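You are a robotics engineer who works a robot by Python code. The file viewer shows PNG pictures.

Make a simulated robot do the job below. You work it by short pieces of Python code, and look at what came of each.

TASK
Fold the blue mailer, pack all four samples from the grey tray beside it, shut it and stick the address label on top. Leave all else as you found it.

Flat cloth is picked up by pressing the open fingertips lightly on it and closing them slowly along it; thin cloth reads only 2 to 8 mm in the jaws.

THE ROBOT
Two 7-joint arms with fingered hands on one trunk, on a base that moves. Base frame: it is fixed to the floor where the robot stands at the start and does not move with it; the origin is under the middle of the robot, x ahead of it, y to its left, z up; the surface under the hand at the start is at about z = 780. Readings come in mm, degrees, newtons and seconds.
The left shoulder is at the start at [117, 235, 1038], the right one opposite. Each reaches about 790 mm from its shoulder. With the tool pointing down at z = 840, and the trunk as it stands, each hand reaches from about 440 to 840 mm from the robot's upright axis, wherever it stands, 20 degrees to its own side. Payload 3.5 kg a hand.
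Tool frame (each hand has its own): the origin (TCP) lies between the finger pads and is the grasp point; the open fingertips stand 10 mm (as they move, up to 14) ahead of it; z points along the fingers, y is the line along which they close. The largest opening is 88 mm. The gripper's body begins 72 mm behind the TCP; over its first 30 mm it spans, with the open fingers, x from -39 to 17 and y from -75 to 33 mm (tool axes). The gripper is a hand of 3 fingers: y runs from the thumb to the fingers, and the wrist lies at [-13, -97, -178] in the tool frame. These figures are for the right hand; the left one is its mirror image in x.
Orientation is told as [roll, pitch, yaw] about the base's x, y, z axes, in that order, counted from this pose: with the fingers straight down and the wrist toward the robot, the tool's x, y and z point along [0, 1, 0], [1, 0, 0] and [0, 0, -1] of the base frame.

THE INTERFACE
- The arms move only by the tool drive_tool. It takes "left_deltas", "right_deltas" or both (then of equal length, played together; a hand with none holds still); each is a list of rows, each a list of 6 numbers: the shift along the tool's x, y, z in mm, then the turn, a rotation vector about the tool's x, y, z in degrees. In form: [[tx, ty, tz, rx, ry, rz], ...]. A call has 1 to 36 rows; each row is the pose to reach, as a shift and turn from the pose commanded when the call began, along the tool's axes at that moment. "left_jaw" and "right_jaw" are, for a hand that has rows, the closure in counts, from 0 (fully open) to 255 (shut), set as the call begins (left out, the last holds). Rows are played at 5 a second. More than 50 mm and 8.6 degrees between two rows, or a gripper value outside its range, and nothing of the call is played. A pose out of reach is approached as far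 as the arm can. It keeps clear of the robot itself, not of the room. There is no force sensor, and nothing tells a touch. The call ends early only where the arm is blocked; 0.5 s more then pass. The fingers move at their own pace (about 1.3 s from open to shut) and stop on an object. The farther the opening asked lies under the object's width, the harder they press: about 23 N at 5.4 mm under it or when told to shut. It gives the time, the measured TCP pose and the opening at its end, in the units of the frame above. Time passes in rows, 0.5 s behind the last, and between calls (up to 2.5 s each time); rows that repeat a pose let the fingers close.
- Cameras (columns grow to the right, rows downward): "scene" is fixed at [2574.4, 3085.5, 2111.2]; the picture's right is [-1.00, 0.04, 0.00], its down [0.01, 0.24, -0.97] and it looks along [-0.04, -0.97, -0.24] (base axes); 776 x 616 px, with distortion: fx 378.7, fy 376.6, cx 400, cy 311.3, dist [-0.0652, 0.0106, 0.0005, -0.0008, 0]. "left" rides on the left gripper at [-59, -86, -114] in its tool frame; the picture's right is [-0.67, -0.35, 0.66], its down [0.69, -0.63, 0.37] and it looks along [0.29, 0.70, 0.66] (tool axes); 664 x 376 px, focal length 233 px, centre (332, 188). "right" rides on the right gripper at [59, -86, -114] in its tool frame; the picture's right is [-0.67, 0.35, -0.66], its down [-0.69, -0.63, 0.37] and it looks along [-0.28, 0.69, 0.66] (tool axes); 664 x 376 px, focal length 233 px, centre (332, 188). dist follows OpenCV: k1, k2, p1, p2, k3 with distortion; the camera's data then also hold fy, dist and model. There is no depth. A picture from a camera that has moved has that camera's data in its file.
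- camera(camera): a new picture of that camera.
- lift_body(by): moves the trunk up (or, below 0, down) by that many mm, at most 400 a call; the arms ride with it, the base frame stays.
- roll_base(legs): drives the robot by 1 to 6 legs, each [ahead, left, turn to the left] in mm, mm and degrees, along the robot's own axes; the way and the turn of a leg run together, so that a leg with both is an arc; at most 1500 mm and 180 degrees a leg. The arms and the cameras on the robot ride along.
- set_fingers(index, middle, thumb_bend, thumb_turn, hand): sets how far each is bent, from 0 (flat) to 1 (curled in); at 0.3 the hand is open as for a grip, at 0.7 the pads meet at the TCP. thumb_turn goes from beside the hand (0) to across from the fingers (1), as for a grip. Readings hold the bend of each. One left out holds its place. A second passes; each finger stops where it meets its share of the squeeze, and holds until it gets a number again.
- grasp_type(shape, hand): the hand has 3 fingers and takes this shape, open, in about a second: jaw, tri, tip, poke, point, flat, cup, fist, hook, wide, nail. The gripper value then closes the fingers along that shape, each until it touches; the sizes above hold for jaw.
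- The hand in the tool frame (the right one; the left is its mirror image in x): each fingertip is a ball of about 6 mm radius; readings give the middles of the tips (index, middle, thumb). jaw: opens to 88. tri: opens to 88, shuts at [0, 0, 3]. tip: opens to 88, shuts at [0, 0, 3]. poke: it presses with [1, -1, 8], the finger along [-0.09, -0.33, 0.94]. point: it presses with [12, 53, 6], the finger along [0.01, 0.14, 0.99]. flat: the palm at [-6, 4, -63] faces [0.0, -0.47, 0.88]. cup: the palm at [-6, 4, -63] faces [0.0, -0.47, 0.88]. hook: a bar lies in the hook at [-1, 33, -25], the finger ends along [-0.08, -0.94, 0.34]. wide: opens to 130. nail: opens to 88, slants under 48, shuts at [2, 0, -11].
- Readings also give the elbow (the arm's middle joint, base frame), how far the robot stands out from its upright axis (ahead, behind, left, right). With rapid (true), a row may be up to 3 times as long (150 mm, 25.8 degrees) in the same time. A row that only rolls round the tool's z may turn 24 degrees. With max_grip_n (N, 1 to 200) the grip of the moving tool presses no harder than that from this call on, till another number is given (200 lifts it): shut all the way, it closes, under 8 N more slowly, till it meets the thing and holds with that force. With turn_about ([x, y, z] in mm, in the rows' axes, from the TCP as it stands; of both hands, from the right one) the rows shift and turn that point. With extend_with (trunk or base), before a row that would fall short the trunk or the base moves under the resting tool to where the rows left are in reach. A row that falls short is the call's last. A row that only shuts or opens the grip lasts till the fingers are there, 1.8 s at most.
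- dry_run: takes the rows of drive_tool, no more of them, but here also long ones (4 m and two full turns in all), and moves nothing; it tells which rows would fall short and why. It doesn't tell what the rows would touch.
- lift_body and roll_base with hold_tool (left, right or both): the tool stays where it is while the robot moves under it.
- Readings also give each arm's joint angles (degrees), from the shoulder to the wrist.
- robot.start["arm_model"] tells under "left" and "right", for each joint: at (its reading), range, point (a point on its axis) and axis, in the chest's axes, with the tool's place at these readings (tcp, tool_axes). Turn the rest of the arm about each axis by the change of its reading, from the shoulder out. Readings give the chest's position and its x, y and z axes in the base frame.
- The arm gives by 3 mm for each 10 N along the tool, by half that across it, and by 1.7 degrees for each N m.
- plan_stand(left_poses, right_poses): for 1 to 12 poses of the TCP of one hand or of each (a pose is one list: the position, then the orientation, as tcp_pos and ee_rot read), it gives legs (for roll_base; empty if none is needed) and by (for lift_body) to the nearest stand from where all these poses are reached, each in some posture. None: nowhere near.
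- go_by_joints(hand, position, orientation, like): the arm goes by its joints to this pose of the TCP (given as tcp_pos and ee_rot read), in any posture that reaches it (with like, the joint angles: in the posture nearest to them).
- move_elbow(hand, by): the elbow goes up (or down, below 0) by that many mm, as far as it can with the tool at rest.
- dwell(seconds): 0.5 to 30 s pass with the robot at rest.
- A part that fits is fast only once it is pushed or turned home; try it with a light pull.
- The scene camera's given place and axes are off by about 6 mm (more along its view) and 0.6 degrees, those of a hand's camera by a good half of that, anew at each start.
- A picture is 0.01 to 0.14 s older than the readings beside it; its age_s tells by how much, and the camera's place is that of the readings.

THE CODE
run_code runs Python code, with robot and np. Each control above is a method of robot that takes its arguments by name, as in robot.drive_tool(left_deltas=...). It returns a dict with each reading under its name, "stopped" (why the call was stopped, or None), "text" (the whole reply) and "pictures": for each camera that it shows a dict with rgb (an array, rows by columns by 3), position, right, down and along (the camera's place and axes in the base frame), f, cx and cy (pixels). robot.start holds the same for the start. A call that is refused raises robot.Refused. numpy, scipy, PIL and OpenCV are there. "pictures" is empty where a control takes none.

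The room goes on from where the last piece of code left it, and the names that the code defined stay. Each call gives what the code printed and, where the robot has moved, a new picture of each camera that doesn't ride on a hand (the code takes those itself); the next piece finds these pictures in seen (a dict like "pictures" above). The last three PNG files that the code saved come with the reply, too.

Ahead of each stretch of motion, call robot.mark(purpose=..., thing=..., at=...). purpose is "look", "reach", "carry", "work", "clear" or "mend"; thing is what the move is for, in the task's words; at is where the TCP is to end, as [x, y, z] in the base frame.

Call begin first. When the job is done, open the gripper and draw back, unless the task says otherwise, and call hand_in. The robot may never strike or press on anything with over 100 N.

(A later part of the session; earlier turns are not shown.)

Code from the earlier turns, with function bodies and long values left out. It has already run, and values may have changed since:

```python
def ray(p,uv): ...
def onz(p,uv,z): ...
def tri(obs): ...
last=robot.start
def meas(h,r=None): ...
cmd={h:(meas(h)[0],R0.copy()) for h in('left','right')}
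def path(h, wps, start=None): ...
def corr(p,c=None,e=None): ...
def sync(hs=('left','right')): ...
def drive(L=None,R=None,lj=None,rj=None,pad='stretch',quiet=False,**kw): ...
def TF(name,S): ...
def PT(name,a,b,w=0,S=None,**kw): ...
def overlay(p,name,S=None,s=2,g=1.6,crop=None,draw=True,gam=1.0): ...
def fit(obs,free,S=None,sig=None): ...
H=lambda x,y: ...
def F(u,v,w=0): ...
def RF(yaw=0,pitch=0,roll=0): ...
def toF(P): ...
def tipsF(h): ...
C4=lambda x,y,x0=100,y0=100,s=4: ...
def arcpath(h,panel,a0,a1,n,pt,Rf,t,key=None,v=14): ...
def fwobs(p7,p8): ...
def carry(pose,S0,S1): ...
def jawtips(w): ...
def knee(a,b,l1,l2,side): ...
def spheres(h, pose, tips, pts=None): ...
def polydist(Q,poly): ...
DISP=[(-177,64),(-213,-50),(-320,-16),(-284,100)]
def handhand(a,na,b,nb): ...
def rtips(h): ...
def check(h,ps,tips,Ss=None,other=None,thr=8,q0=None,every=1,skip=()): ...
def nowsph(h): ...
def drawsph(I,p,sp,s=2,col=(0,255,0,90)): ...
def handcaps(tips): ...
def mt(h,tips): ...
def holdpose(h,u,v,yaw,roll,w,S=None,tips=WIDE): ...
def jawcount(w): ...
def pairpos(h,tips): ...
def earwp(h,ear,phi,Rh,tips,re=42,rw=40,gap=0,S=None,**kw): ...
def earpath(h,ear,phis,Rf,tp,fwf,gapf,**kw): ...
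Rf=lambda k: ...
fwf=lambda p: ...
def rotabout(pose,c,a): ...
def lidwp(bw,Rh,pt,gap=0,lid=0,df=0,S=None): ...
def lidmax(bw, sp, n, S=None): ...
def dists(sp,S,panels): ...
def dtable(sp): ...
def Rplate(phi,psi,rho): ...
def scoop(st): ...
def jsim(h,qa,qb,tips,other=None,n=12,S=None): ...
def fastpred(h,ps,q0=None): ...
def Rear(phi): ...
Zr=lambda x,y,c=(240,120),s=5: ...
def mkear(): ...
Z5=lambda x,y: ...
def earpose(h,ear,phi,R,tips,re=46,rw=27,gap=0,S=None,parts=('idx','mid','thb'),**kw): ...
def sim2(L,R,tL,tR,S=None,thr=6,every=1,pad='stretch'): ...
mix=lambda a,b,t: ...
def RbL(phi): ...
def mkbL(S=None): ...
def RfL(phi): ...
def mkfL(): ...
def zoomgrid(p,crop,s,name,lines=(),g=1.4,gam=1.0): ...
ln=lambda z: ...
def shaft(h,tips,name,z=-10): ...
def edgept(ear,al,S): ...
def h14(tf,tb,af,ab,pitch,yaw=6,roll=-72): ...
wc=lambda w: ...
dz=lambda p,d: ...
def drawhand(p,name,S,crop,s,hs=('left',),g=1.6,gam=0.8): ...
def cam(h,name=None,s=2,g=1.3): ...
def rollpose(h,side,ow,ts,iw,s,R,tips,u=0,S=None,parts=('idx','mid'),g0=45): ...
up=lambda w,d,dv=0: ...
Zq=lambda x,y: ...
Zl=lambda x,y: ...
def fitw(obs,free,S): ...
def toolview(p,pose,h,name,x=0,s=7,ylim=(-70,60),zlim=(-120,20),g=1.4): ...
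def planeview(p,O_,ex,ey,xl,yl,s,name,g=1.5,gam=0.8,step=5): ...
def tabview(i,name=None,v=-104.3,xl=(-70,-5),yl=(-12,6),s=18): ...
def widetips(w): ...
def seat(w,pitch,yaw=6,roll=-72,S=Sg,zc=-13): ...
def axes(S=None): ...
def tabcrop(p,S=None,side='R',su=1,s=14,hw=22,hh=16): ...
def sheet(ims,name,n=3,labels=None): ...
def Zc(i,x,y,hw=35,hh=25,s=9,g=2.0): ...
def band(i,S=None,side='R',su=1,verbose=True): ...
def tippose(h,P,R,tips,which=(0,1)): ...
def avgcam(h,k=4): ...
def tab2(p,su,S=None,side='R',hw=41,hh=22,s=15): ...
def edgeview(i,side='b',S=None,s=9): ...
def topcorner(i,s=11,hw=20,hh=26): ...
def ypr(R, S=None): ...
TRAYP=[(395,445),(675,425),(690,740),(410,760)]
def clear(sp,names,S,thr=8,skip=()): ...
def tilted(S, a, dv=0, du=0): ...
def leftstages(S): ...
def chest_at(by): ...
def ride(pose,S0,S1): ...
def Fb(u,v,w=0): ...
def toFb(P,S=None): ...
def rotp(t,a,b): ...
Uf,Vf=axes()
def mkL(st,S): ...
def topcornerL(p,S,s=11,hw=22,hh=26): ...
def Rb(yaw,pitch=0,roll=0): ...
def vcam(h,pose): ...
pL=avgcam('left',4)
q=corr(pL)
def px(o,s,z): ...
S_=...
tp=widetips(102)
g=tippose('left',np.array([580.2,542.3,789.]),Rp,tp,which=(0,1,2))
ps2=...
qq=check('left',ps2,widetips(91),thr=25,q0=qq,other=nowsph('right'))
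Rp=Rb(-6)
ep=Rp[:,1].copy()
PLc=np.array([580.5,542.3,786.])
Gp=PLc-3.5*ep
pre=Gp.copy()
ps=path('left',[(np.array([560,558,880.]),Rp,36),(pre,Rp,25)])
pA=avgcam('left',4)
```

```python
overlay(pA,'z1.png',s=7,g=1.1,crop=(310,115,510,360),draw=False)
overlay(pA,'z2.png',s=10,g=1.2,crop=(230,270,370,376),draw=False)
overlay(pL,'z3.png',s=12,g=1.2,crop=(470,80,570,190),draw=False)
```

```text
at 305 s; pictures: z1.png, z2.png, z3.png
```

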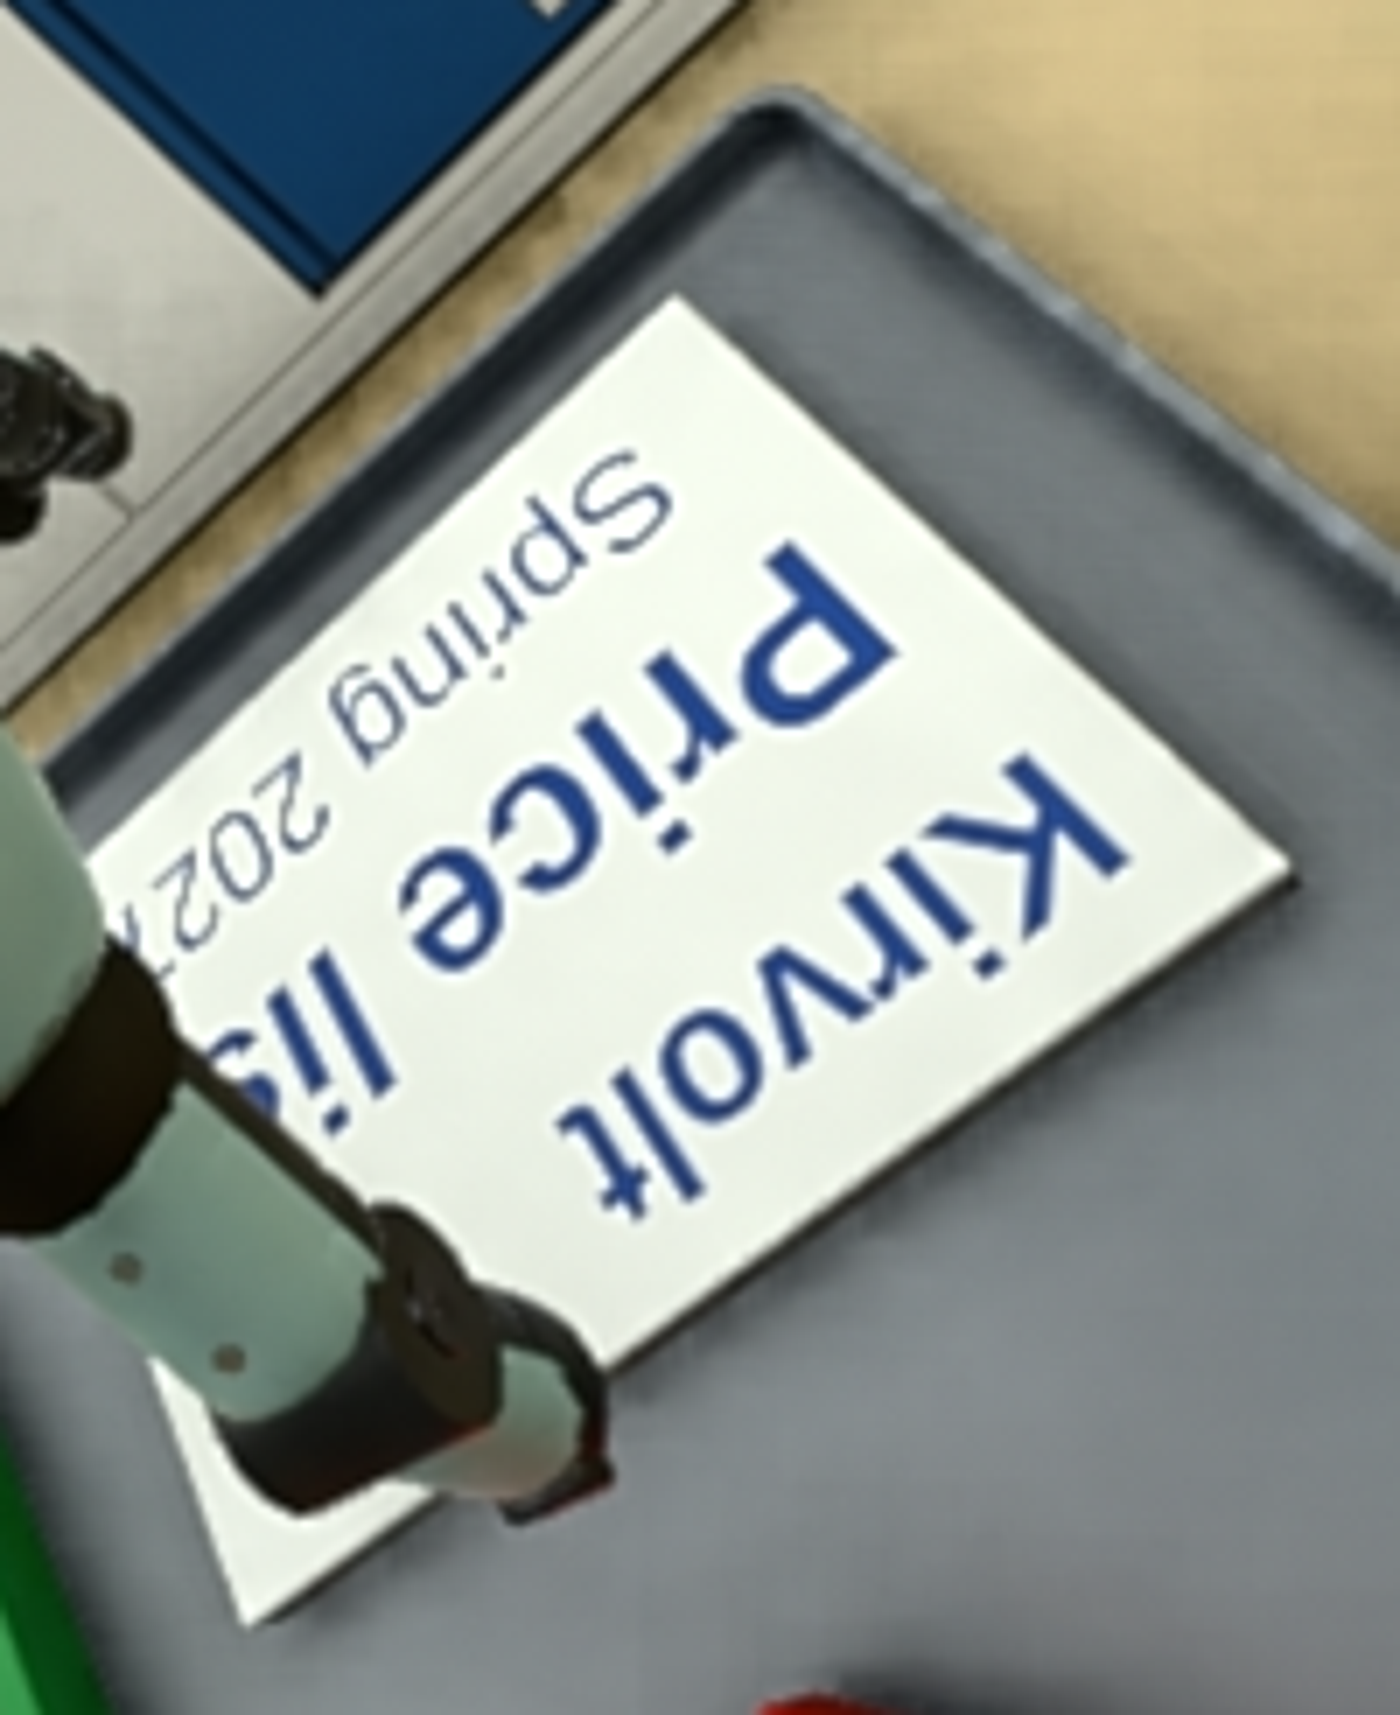

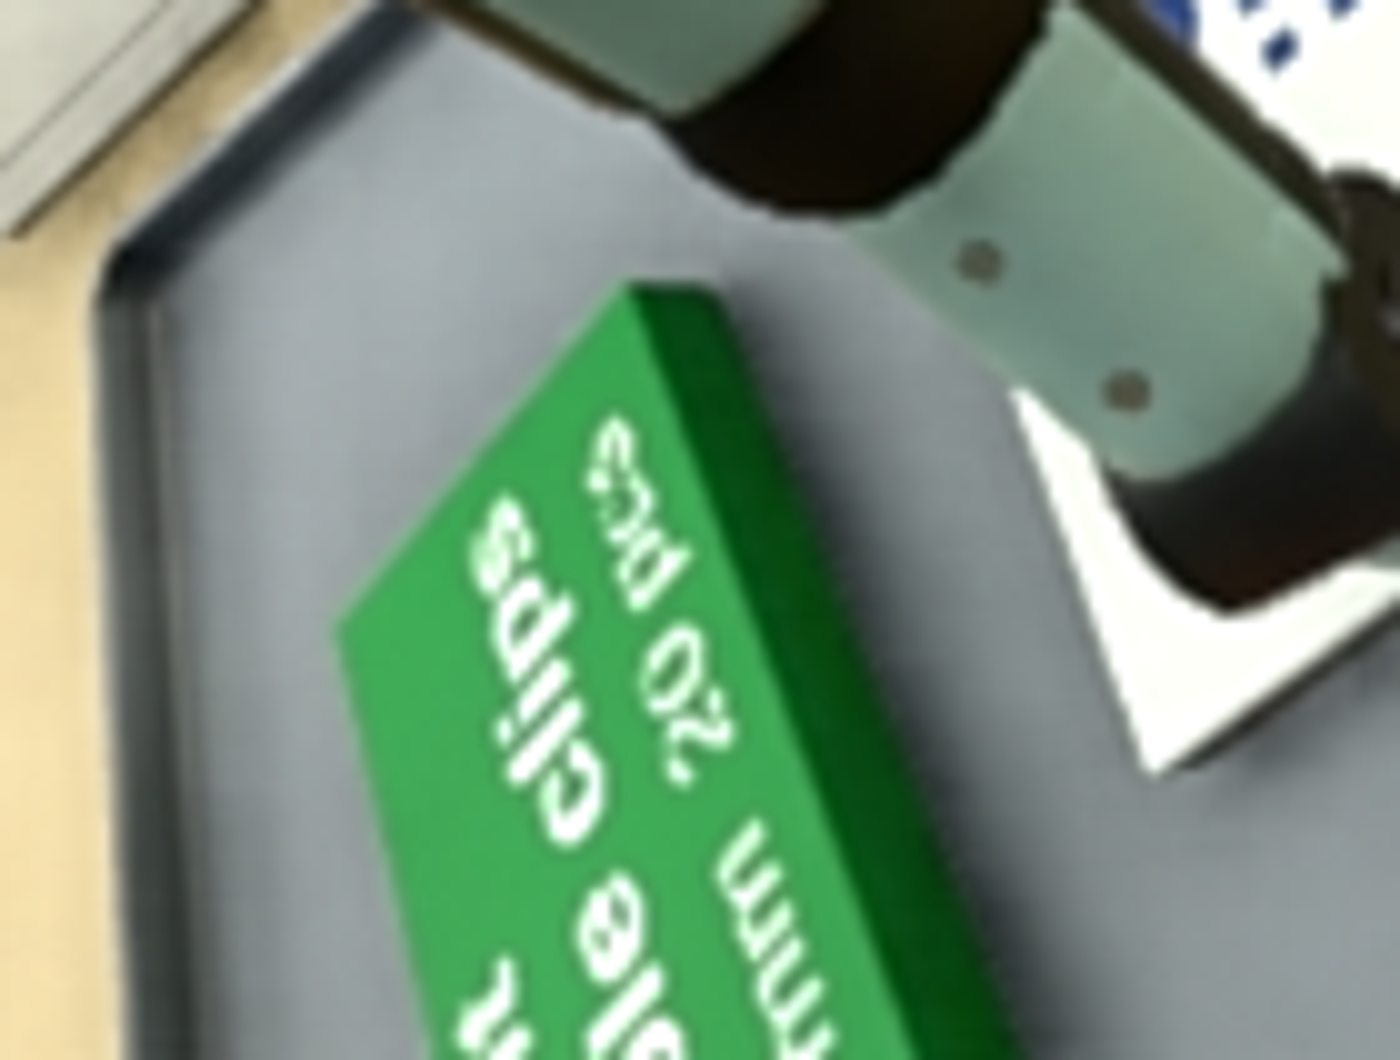

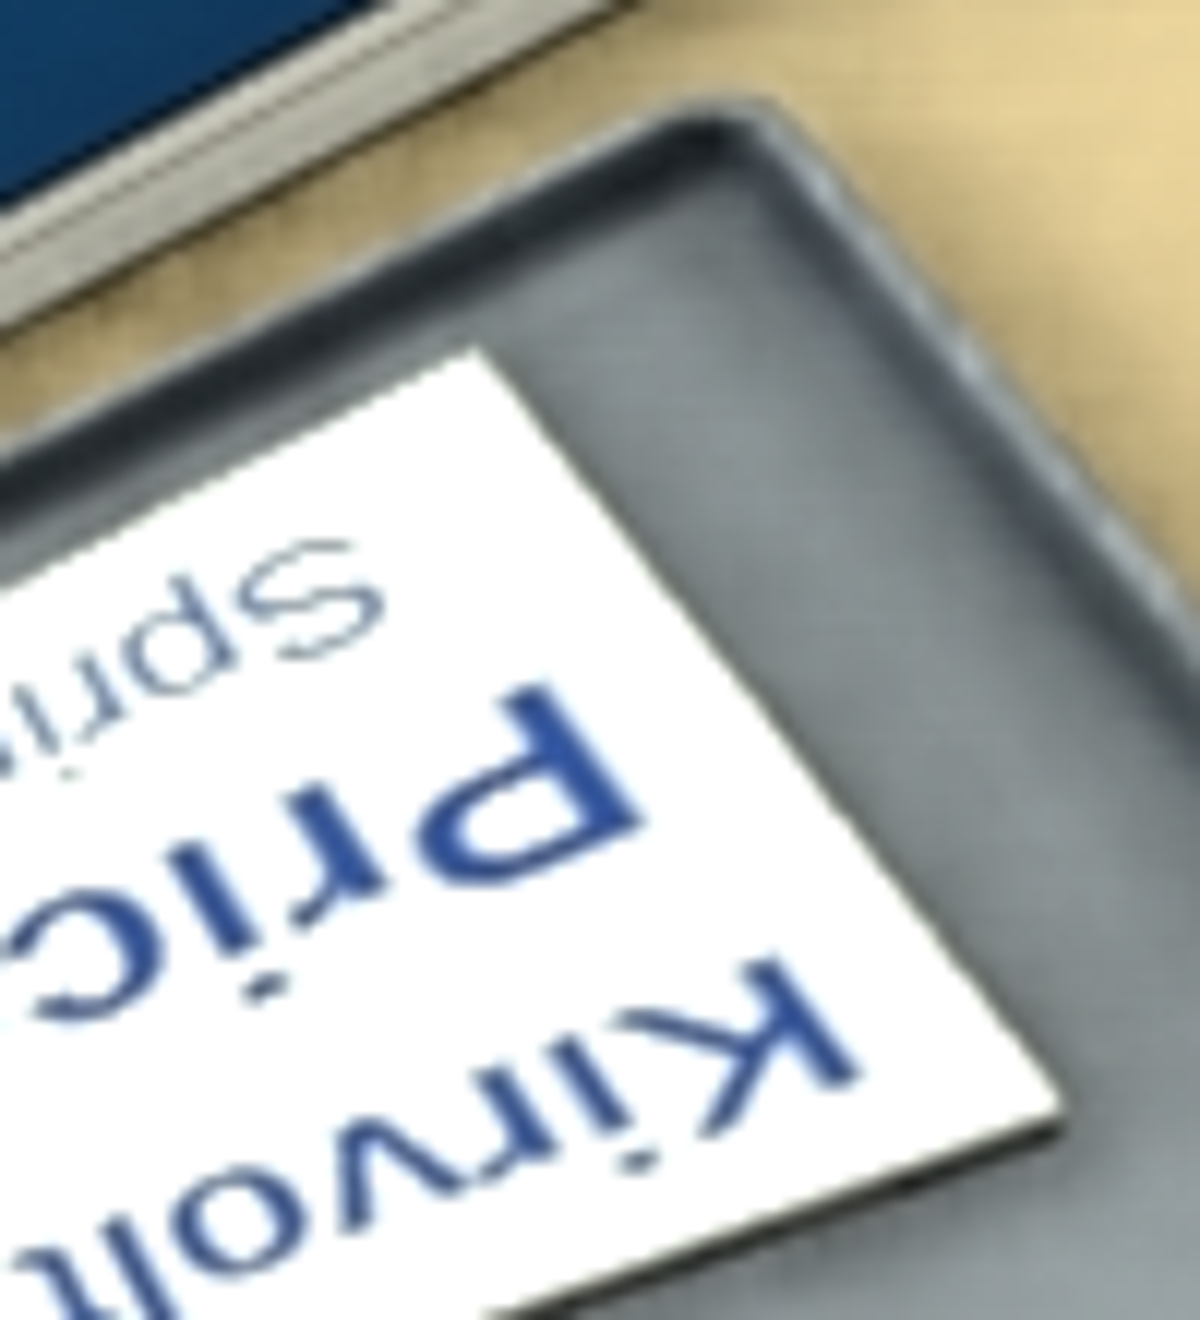

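```python
qa=corr(pA); ql=corr(pL)
a1=lambda z:px((310,115),7,z); a2=lambda z:px((230,270),10,z); l1=lambda z:px((395,85),7,z); l2=lambda z:px((335,180),8,z); l3=lambda z:px((470,80),12,z)
for n,ua,ul in [('far right',a1((675,292)),l3((477,343))),('near right',a1((1293,864)),l3((1067,1108))),('near left',a1((248,1630)),l1((217,948))),
                ('idot Kirvolt',a1((988,966)),l3((637,1161))),('idot Price',a1((675,838)),l3((265,990))),
                ('green far right top',a2((628,285)),l2((427,82))),('green far left top',a2((333,630)),l2((208,222))),('green far right bottom',a2((715,287)),l2((452,98))),
                ('rim corner top',a1((778,90)),l3((728,100))),('rim corner bottom',a1((780,140)),l3((735,172)))]:
    X,e=tri([(qa,ua),(ql,ul)]); print(n,X.round(1),e)
planeview(pA,np.array([0,0,786.]),np.array([0,-1,0.]),np.array([-1,0,0.]),(-640,-440),(-670,-500),7,'t1.png',g=1.2,gam=0.9,step=10)
planeview(pL,np.array([0,0,786.]),np.array([0,-1,0.]),np.array([-1,0,0.]),(-640,-440),(-670,-500),7,'t2.png',g=1.2,gam=0.9,step=10)
```

```text
far right [613.4 474.8 793.9] [0.0, 0.0]
near right [527.2 483.4 788.3] [0.5, 0.5]
near left [539.7 610.4 789.9] [0.4, 0.4]
idot Kirvolt [537.  507.  790.6] [0.4, 0.4]
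idot Price [566.7 519.9 790.8] [0.4, 0.4]
green far right top [600.6 638.3 795.7] [0.3, 0.3]
green far left top [598.6 687.1 795.8] [0.5, 0.5]
green far right bottom [602.2 639.  783.9] [0.3, 0.3]
rim corner top [621.8 449.  794.3] [0.1, 0.1]
rim corner bottom [604.6 457.5 808.1] [0.3, 0.3]
at 305 s; pictures: t1.png, t2.png
```

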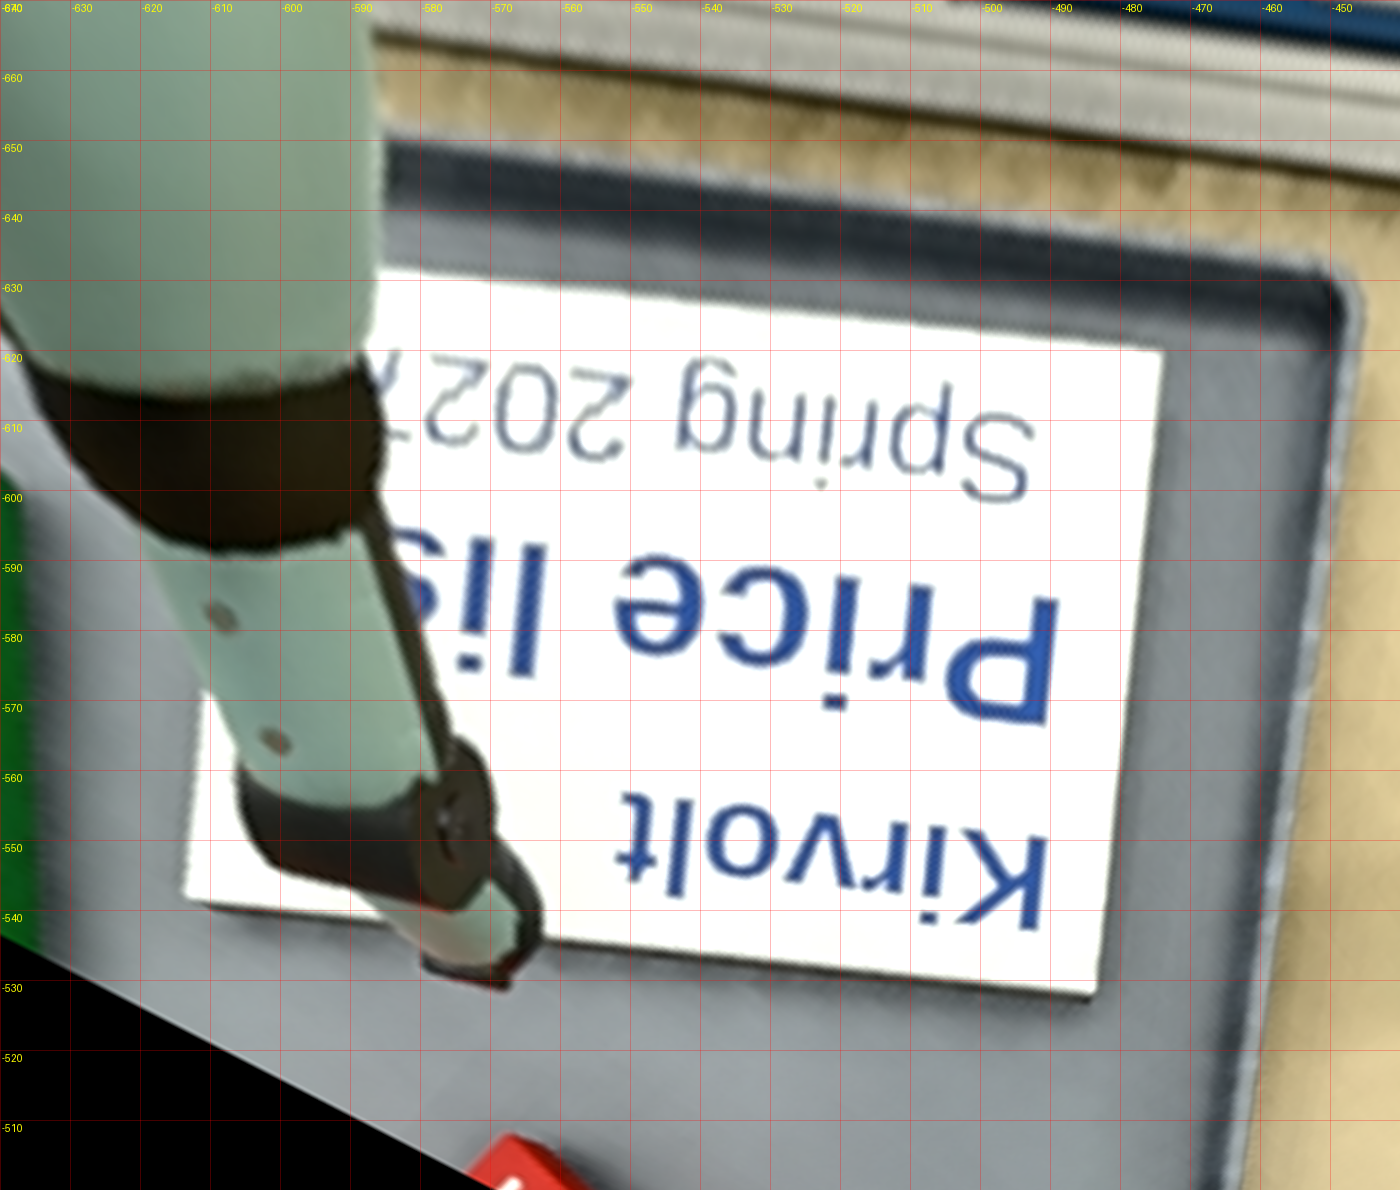

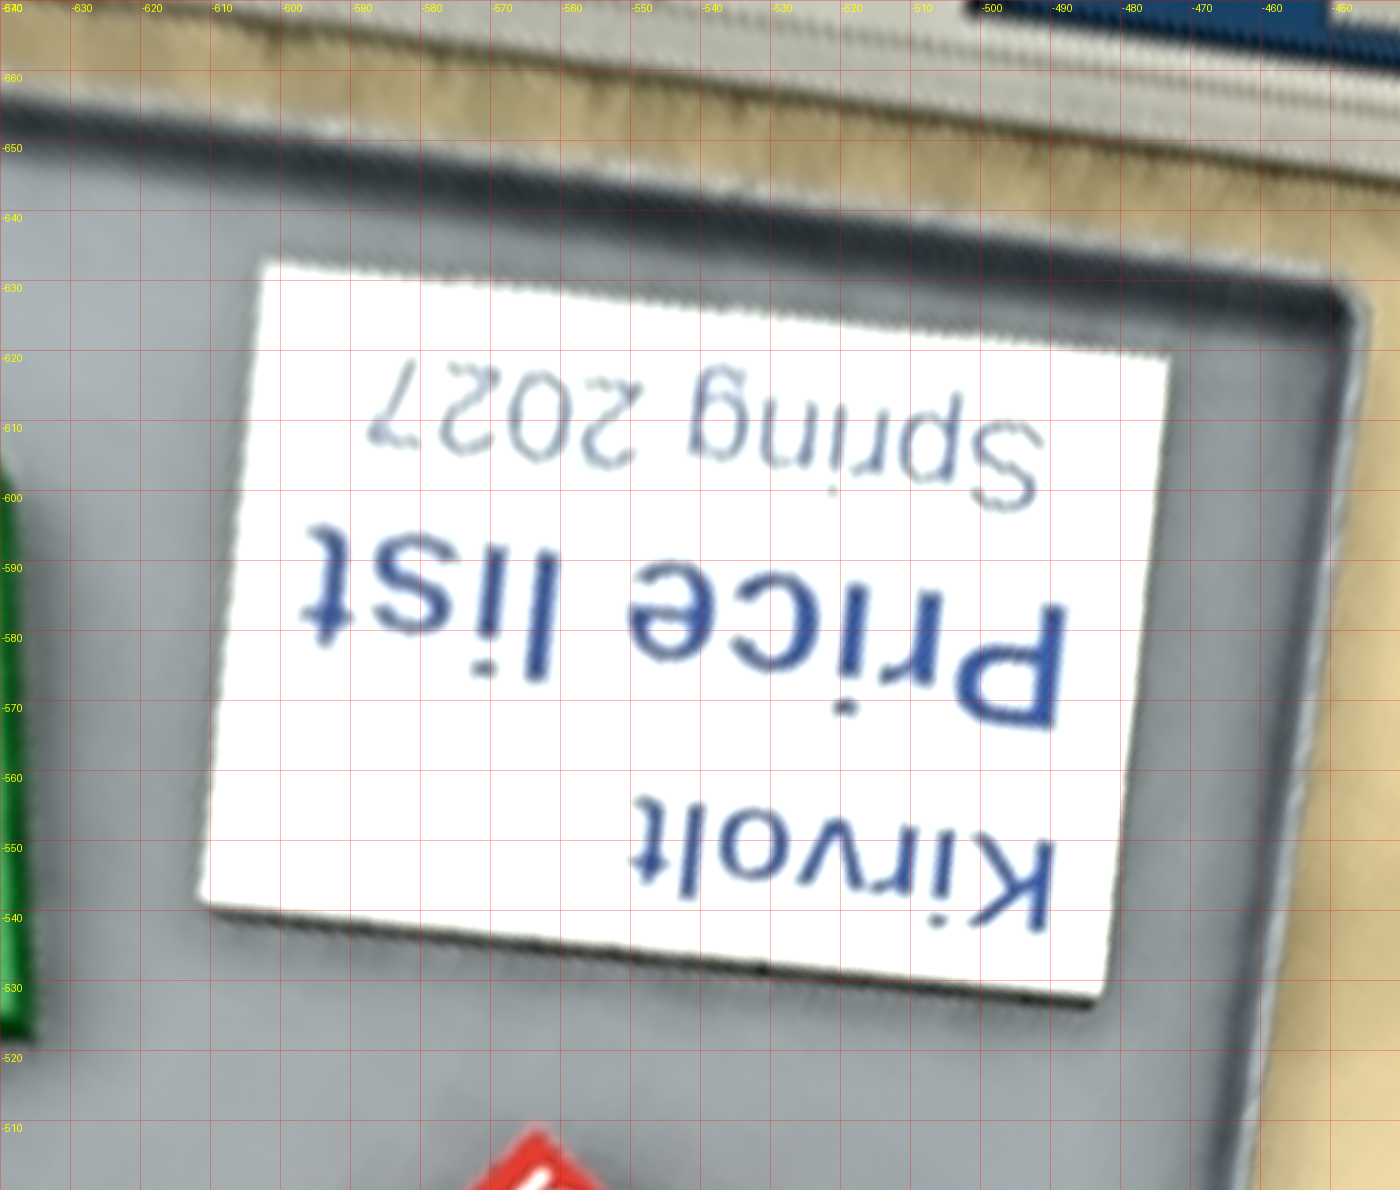

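```python
sync(['left'])
Rp=Rb(-6,1.2)
Gp=np.array([575.3,541.5,792.3])
robot.mark(purpose='reach',thing='price list sample',at=Gp.round().tolist())
ps=path('left',[(Gp+[0,0,12],Rp,18),(Gp,Rp,6)])
drive(L=ps)
pB=avgcam('left',3); print(last['left_fingertips'],last['left_tcp_pos'],last['left_ee_rot'])
P,R=meas('left'); print([(P+R@np.array(t)).round(1) for t in last['left_fingertips']])
overlay(pB,'a.png',s=2,g=1.1,draw=False)
overlay(pB,'z1.png',s=8,g=1.3,crop=(270,120,440,240),draw=False,gam=0.8)
```

```text
{"left joints allow a turn about the tool's z of": [70.0, -120.0]}
t 306.6
left B [-173.7  456.7   11.4] err(B) [-0.1  1.9  1.1] aerr [0.  0.2 0. ] w 97.4 tips [[-120.0, 453.4, 11.3], [-118.6, 467.4, 12.5], [-229.8, 455.0, 13.1]] q [42.0, 100.0, -37.0, 82.0, 121.0, -45.0, -0.0] elb [196.0, 530.0, 1037.0]
[[-5.1, 53.6, 1.0], [8.8, 55.5, -0.1], [0.3, -56.0, -2.7]] [575.5, 543.4, 793.4] [0.0, -1.0, -6.0]
[array([628.3, 532.7, 793.3]), array([631.6, 546.4, 794.5]), array([519.8, 549.6, 795.1])]
at 307 s; pictures: scene, a.png, z1.png
```

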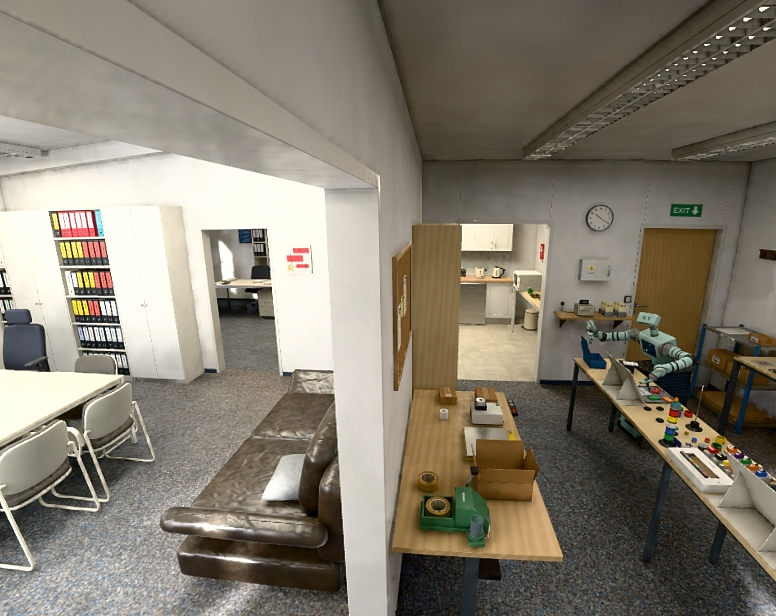

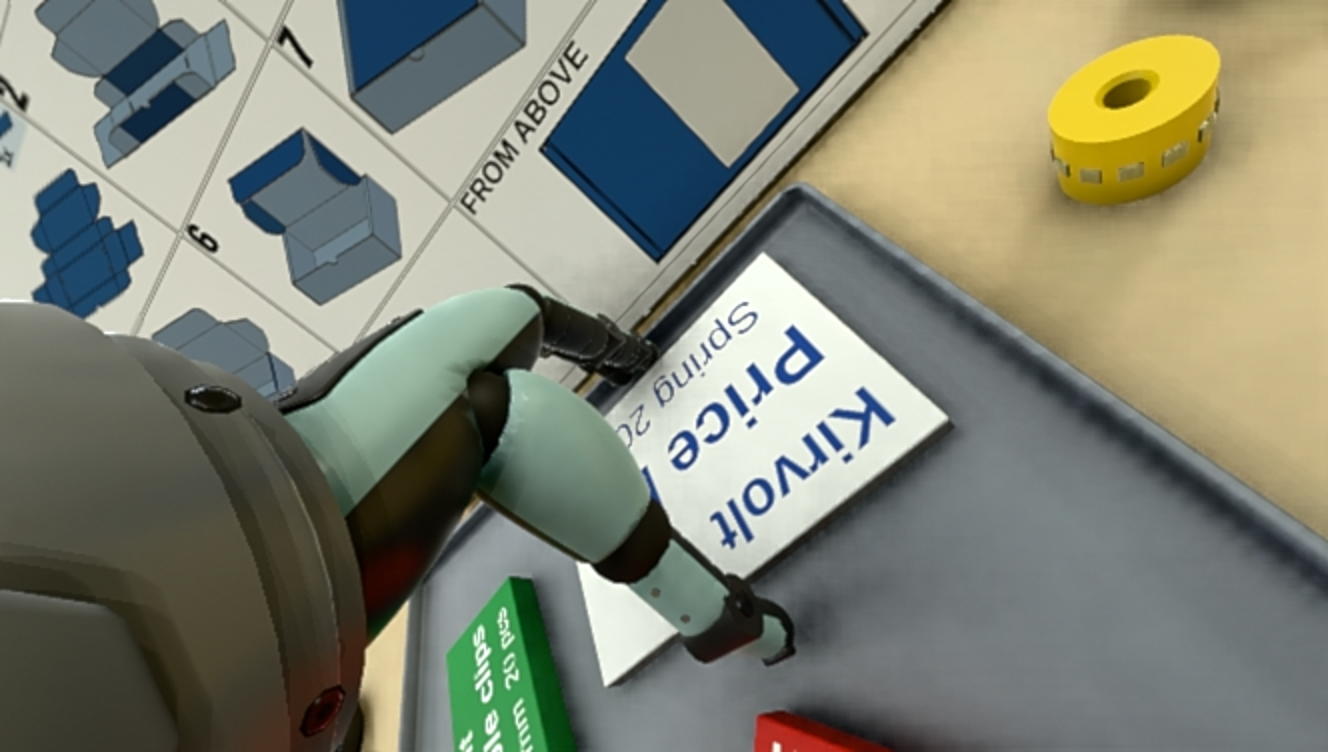

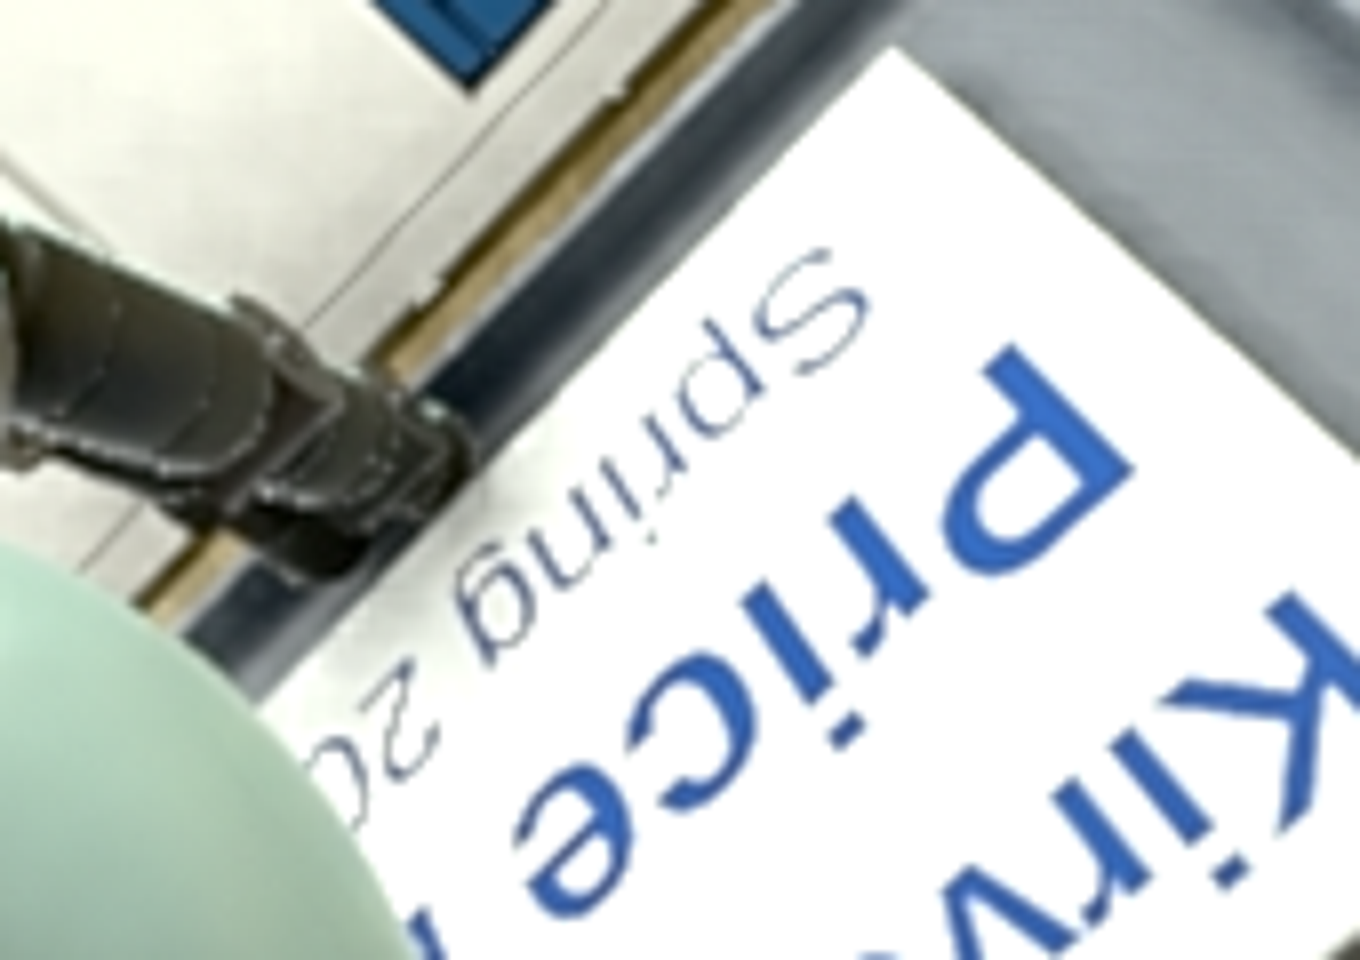

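```python
overlay(pB,'z1.png',s=8,g=1.1,crop=(350,110,500,300),draw=False)
overlay(pB,'z2.png',s=10,g=1.2,crop=(210,270,420,376),draw=False)
```

```text
at 307 s; pictures: z1.png
```

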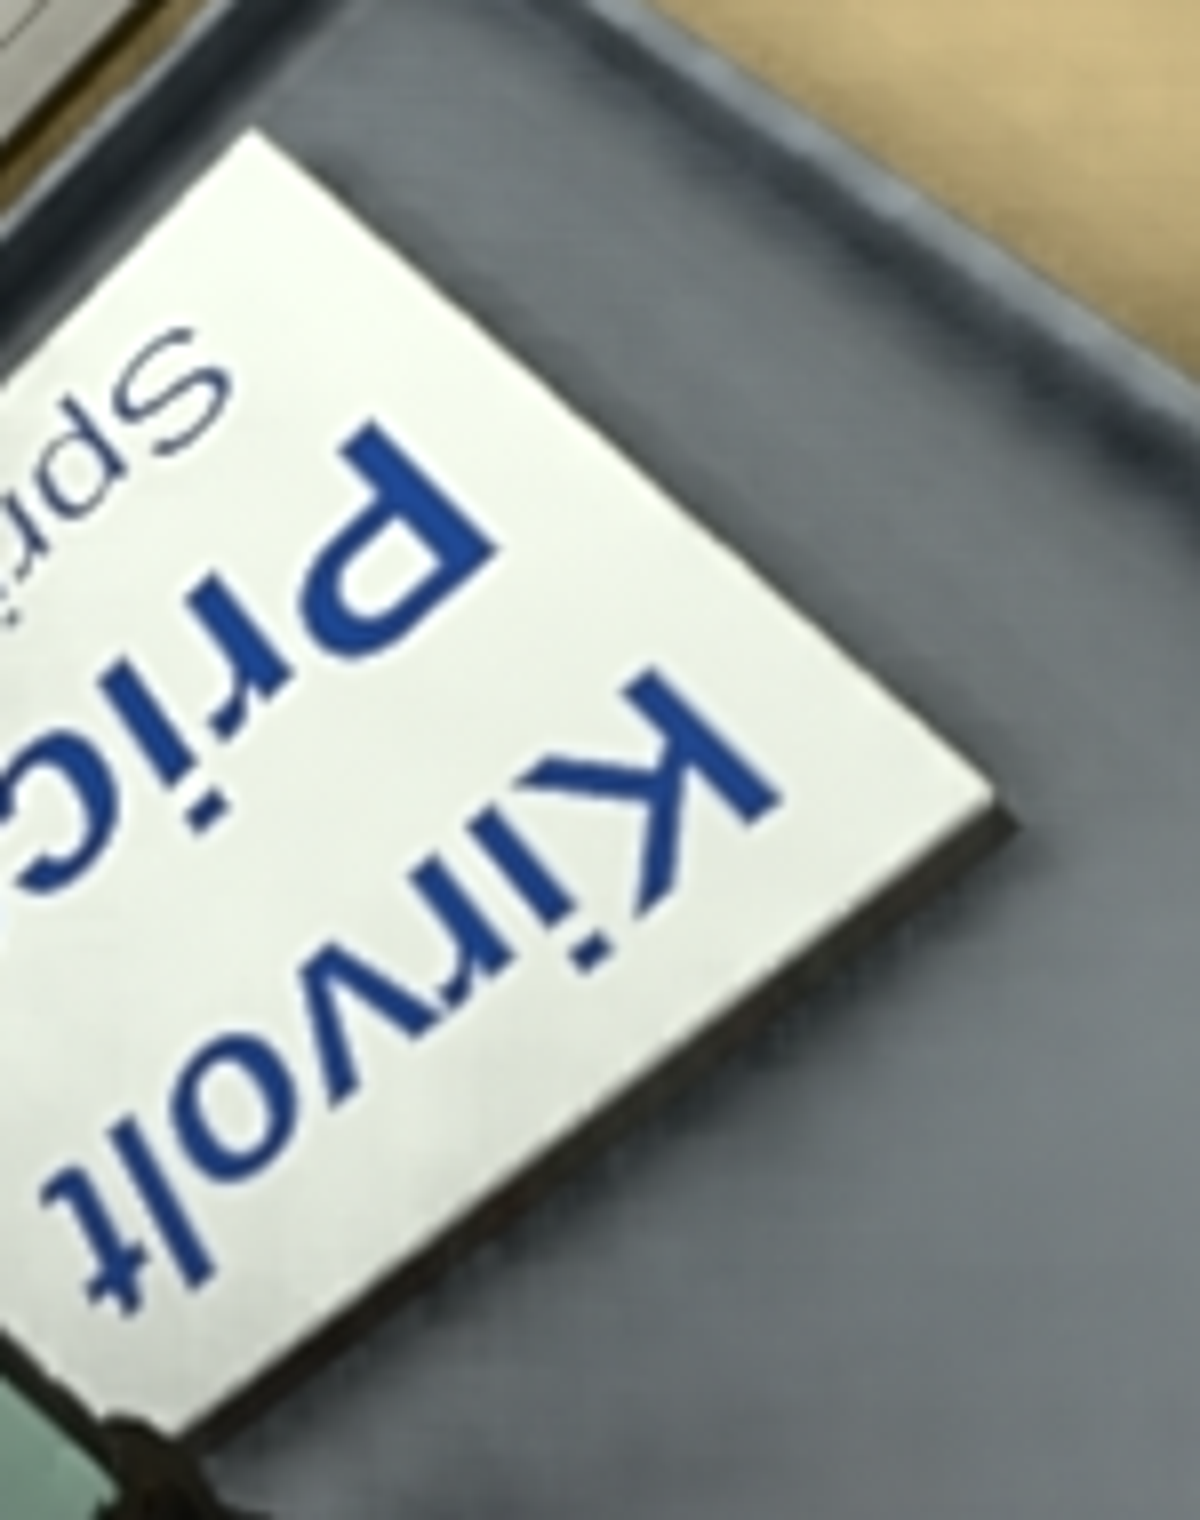

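```python
qb=corr(pB); b1=lambda z:px((350,110),8,z)
for n,ua,ul,ub in [('far right',a1((675,292)),l3((477,343)),b1((252,125))),('near right',a1((1293,864)),l3((1067,1108)),b1((998,797))),
                ('idot Kirvolt',a1((988,966)),l3((637,1161)),b1((592,953))),('idot Price',a1((675,838)),l3((265,990)),b1((207,812)))]:
    X,e=tri([(qa,ua),(ql,ul),(qb,ub)]); X2,e2=tri([(qa,ua),(qb,ub)]); print(n,X.round(1),e,X2.round(1),e2)
X,e=tri([(qa,a1((1293,864))),(qb,b1((998,797)))]); d=ray(qb,b1((1021,828))); t=np.dot(X[:2]-qb['position'][:2],d[:2])/np.dot(d[:2],d[:2]); print('bottom',(qb['position']+t*d).round(1))
```

```text
far right [616.4 474.  789.8] [0.4, 0.3, 0.2] [618.3 473.9 787.9] [0.2, 0.2]
near right [527.  483.6 788.9] [0.4, 0.6, 0.2] [527.9 483.6 787.2] [0.0, 0.0]
idot Kirvolt [537.3 506.8 789.7] [0.5, 0.3, 0.3] [538.1 507.  788.2] [0.3, 0.3]
idot Price [567.2 519.8 789.9] [0.5, 0.4, 0.3] [568.6 520.2 788. ] [0.3, 0.3]
bottom [527.9 483.6 781.4]
at 307 s; pictures: none, as the robot has not moved
```

```python
Gp=cmd['left'][0]+[1.5,0,-3.3]
robot.mark(purpose='reach',thing='price list sample',at=Gp.round().tolist())
drive(L=[(Gp,Rp)])
drive(L=[(Gp,Rp)],lj=wc(70),max_grip_n=12)
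pB=avgcam('left',2); print(last['left_fingertips'],last['left_tcp_pos'],last['left_ee_rot'])
P,R=meas('left'); print([(P+R@np.array(t)).round(1) for t in last['left_fingertips']])
overlay(pB,'a.png',s=2,g=1.1,draw=False)
overlay(pB,'z1.png',s=6,g=1.3,crop=(270,120,490,360),draw=False,gam=0.8)
```

```text
{"left joints allow a turn about the tool's z of": [60.0, -120.0]}
t 307.3
left B [-174.2  456.8    8.2] err(B) [-2.   1.8  1.2] aerr [0.  0.2 0.1] w 97.4 tips [[-120.4, 453.7, 8.1], [-119.2, 468.4, 8.7], [-230.2, 455.1, 9.9]] q [42.0, 100.0, -37.0, 82.0, 121.0, -45.0, -0.0] elb [193.0, 530.0, 1035.0]
{"left joints allow a turn about the tool's z of": [60.0, -120.0]}
t 308.6
left B [-174.6  456.8   10.6] err(B) [-2.4  1.8  3.6] aerr [0.  0.2 0.1] w 86.7 tips [[-127.3, 453.3, 8.4], [-126.6, 467.6, 8.6], [-224.7, 455.1, 8.8]] q [43.0, 100.0, -37.0, 82.0, 121.0, -45.0, -0.0] elb [193.0, 530.0, 1035.0]
[[-5.2, 47.1, 3.0], [9.1, 48.3, 2.8], [0.2, -50.2, 0.9]] [574.7, 543.6, 792.6] [0.0, -1.0, -5.9]
[array([621.1, 533.6, 790.4]), array([623.7, 547.7, 790.6]), array([524.8, 549. , 790.8])]
at 309 s; pictures: scene, a.png, z1.png
```

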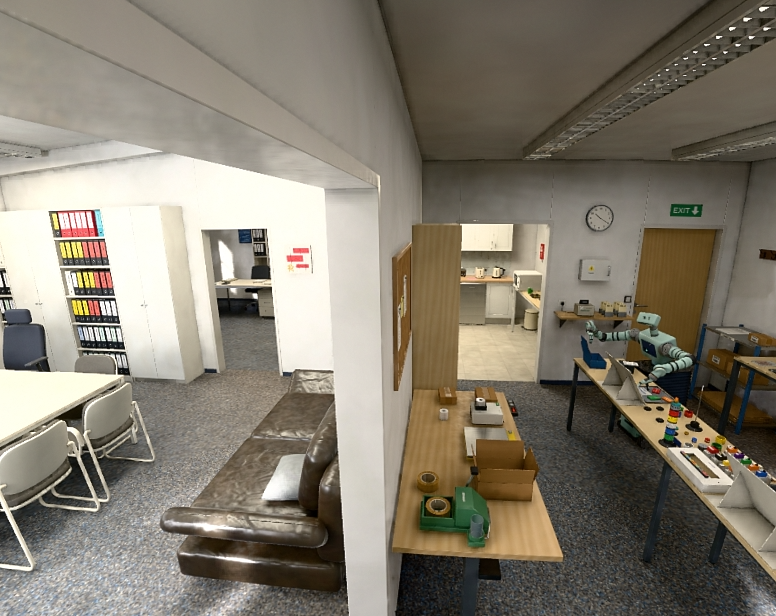

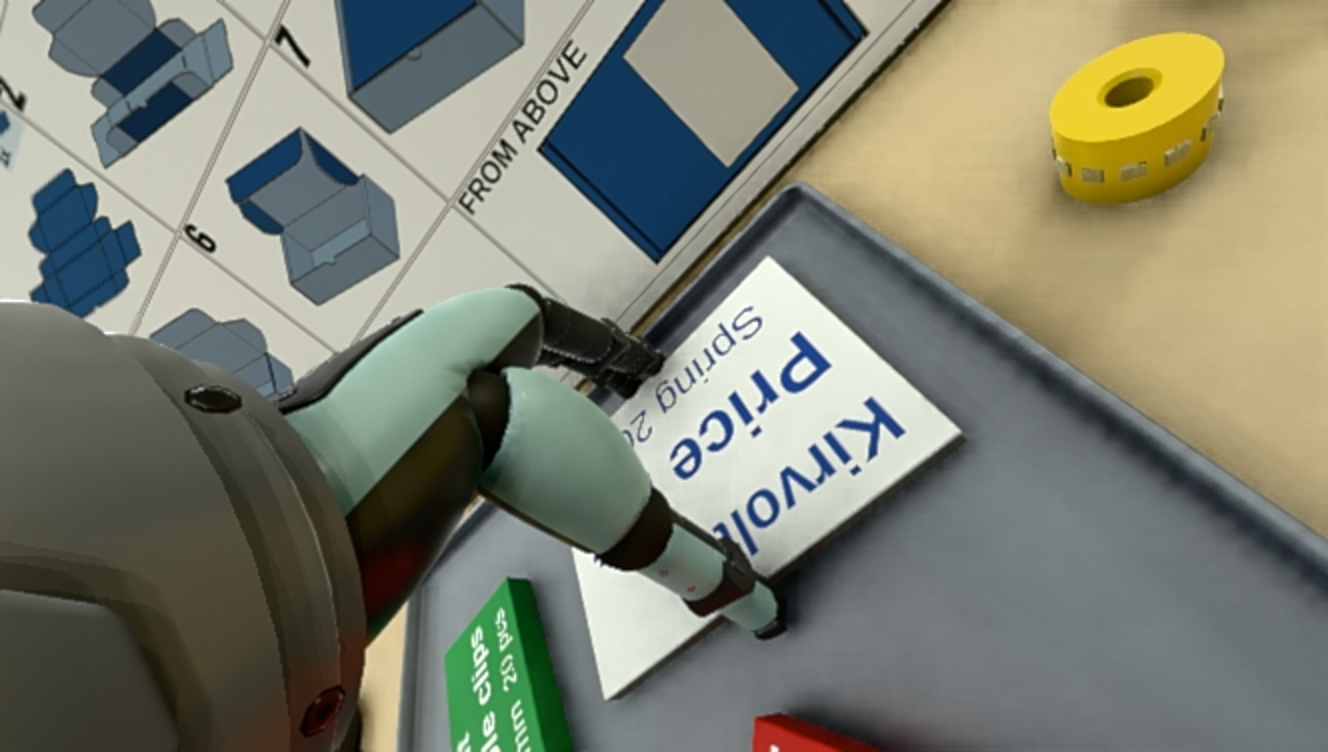

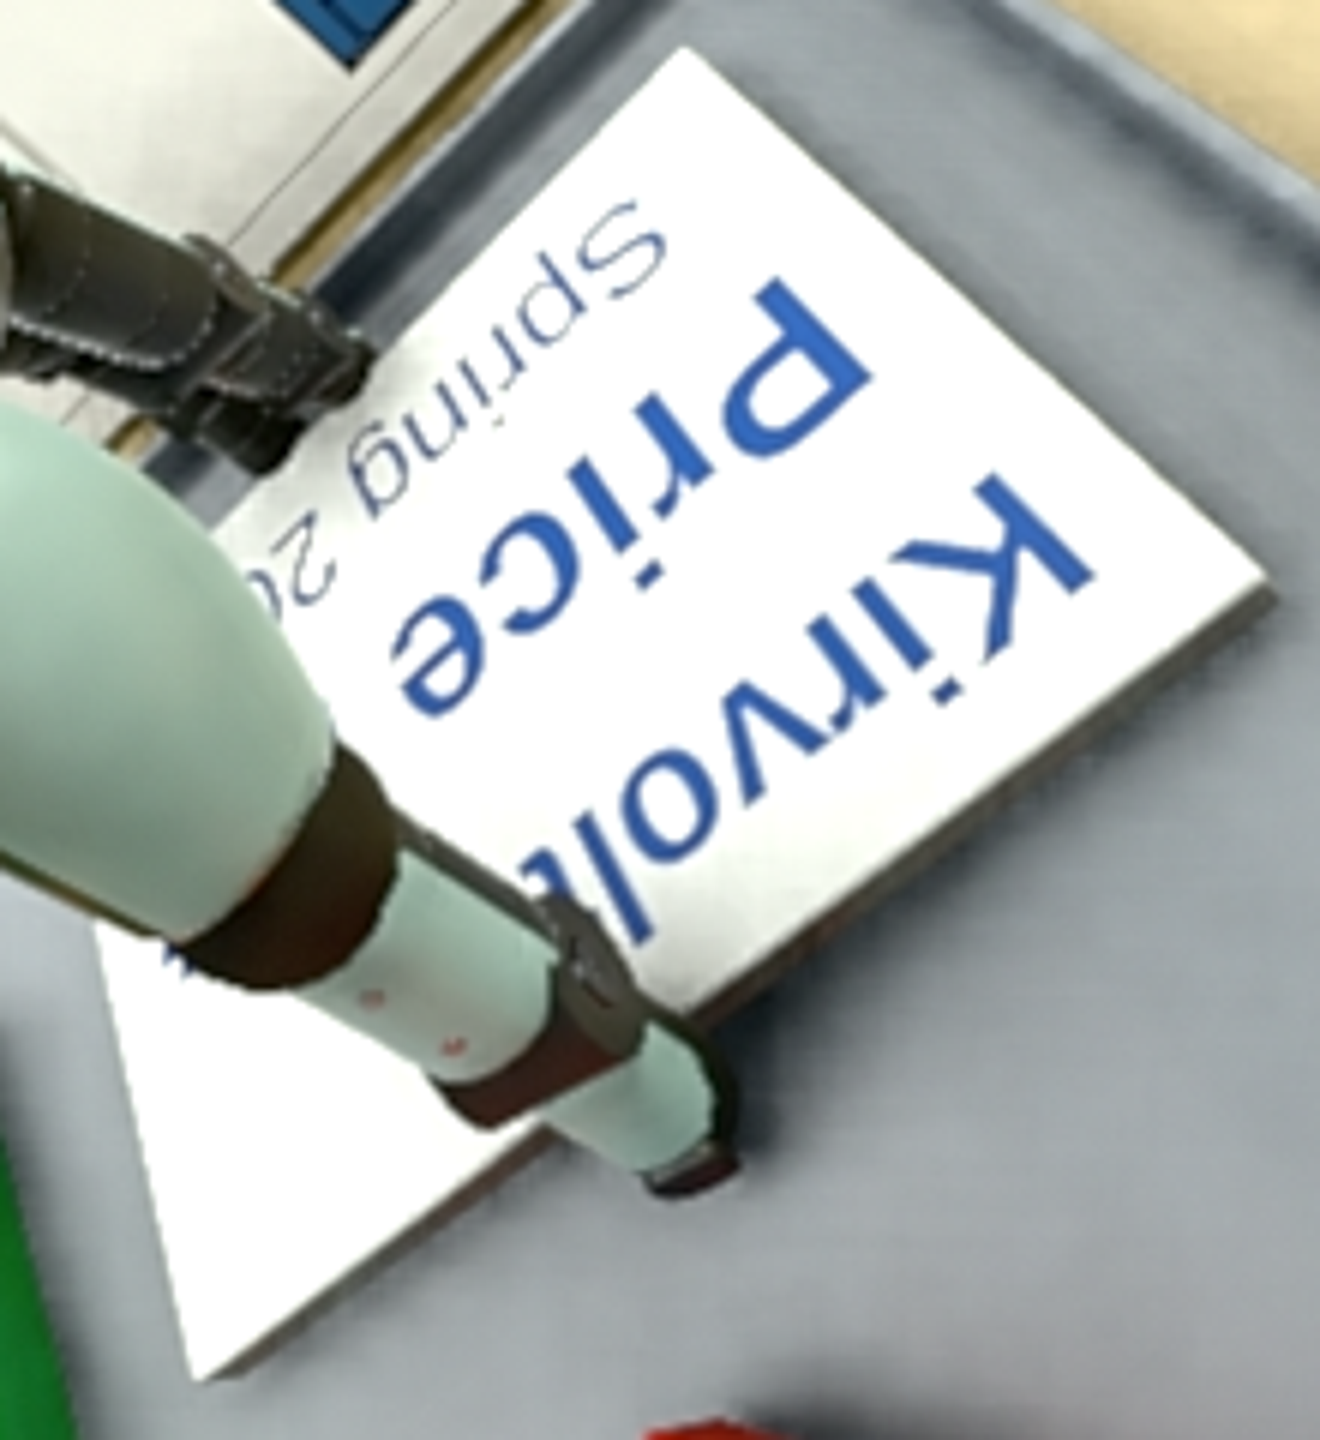

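```python
G0=cmd['left'][0].copy()
robot.mark(purpose='carry',thing='price list sample',at=F(2,0,8).round().tolist())
drive(L=path('left',[(G0+[0,0,10],Rp,5),(G0+[-4,0,40],Rp,15)]))
pB=avgcam('left',2); print(last['left_fingertips'],last['left_tcp_pos'],last['left_ee_rot'])
overlay(pB,'a.png',s=2,g=1.1,draw=False)
overlay(pB,'z1.png',s=6,g=1.3,crop=(270,120,490,360),draw=False,gam=0.8)
```

```text
{"left joints allow a turn about the tool's z of": [70.0, -120.0]}
t 310.0
left B [-177.6  457.6   49.9] err(B) [-1.5  3.2  2.9] aerr [-0.1  0.2  0.2] w 85.1 tips [[-131.2, 454.1, 47.8], [-129.7, 468.6, 47.9], [-227.8, 455.9, 48.1]] q [43.0, 104.0, -35.0, 84.0, 125.0, -49.0, 1.0] elb [190.0, 526.0, 1057.0]
[[-5.3, 46.2, 2.9], [9.1, 48.3, 2.8], [0.2, -50.2, 0.9]] [571.8, 544.9, 831.9] [-0.1, -1.0, -5.8]
at 310 s; pictures: scene, a.png, z1.png
```

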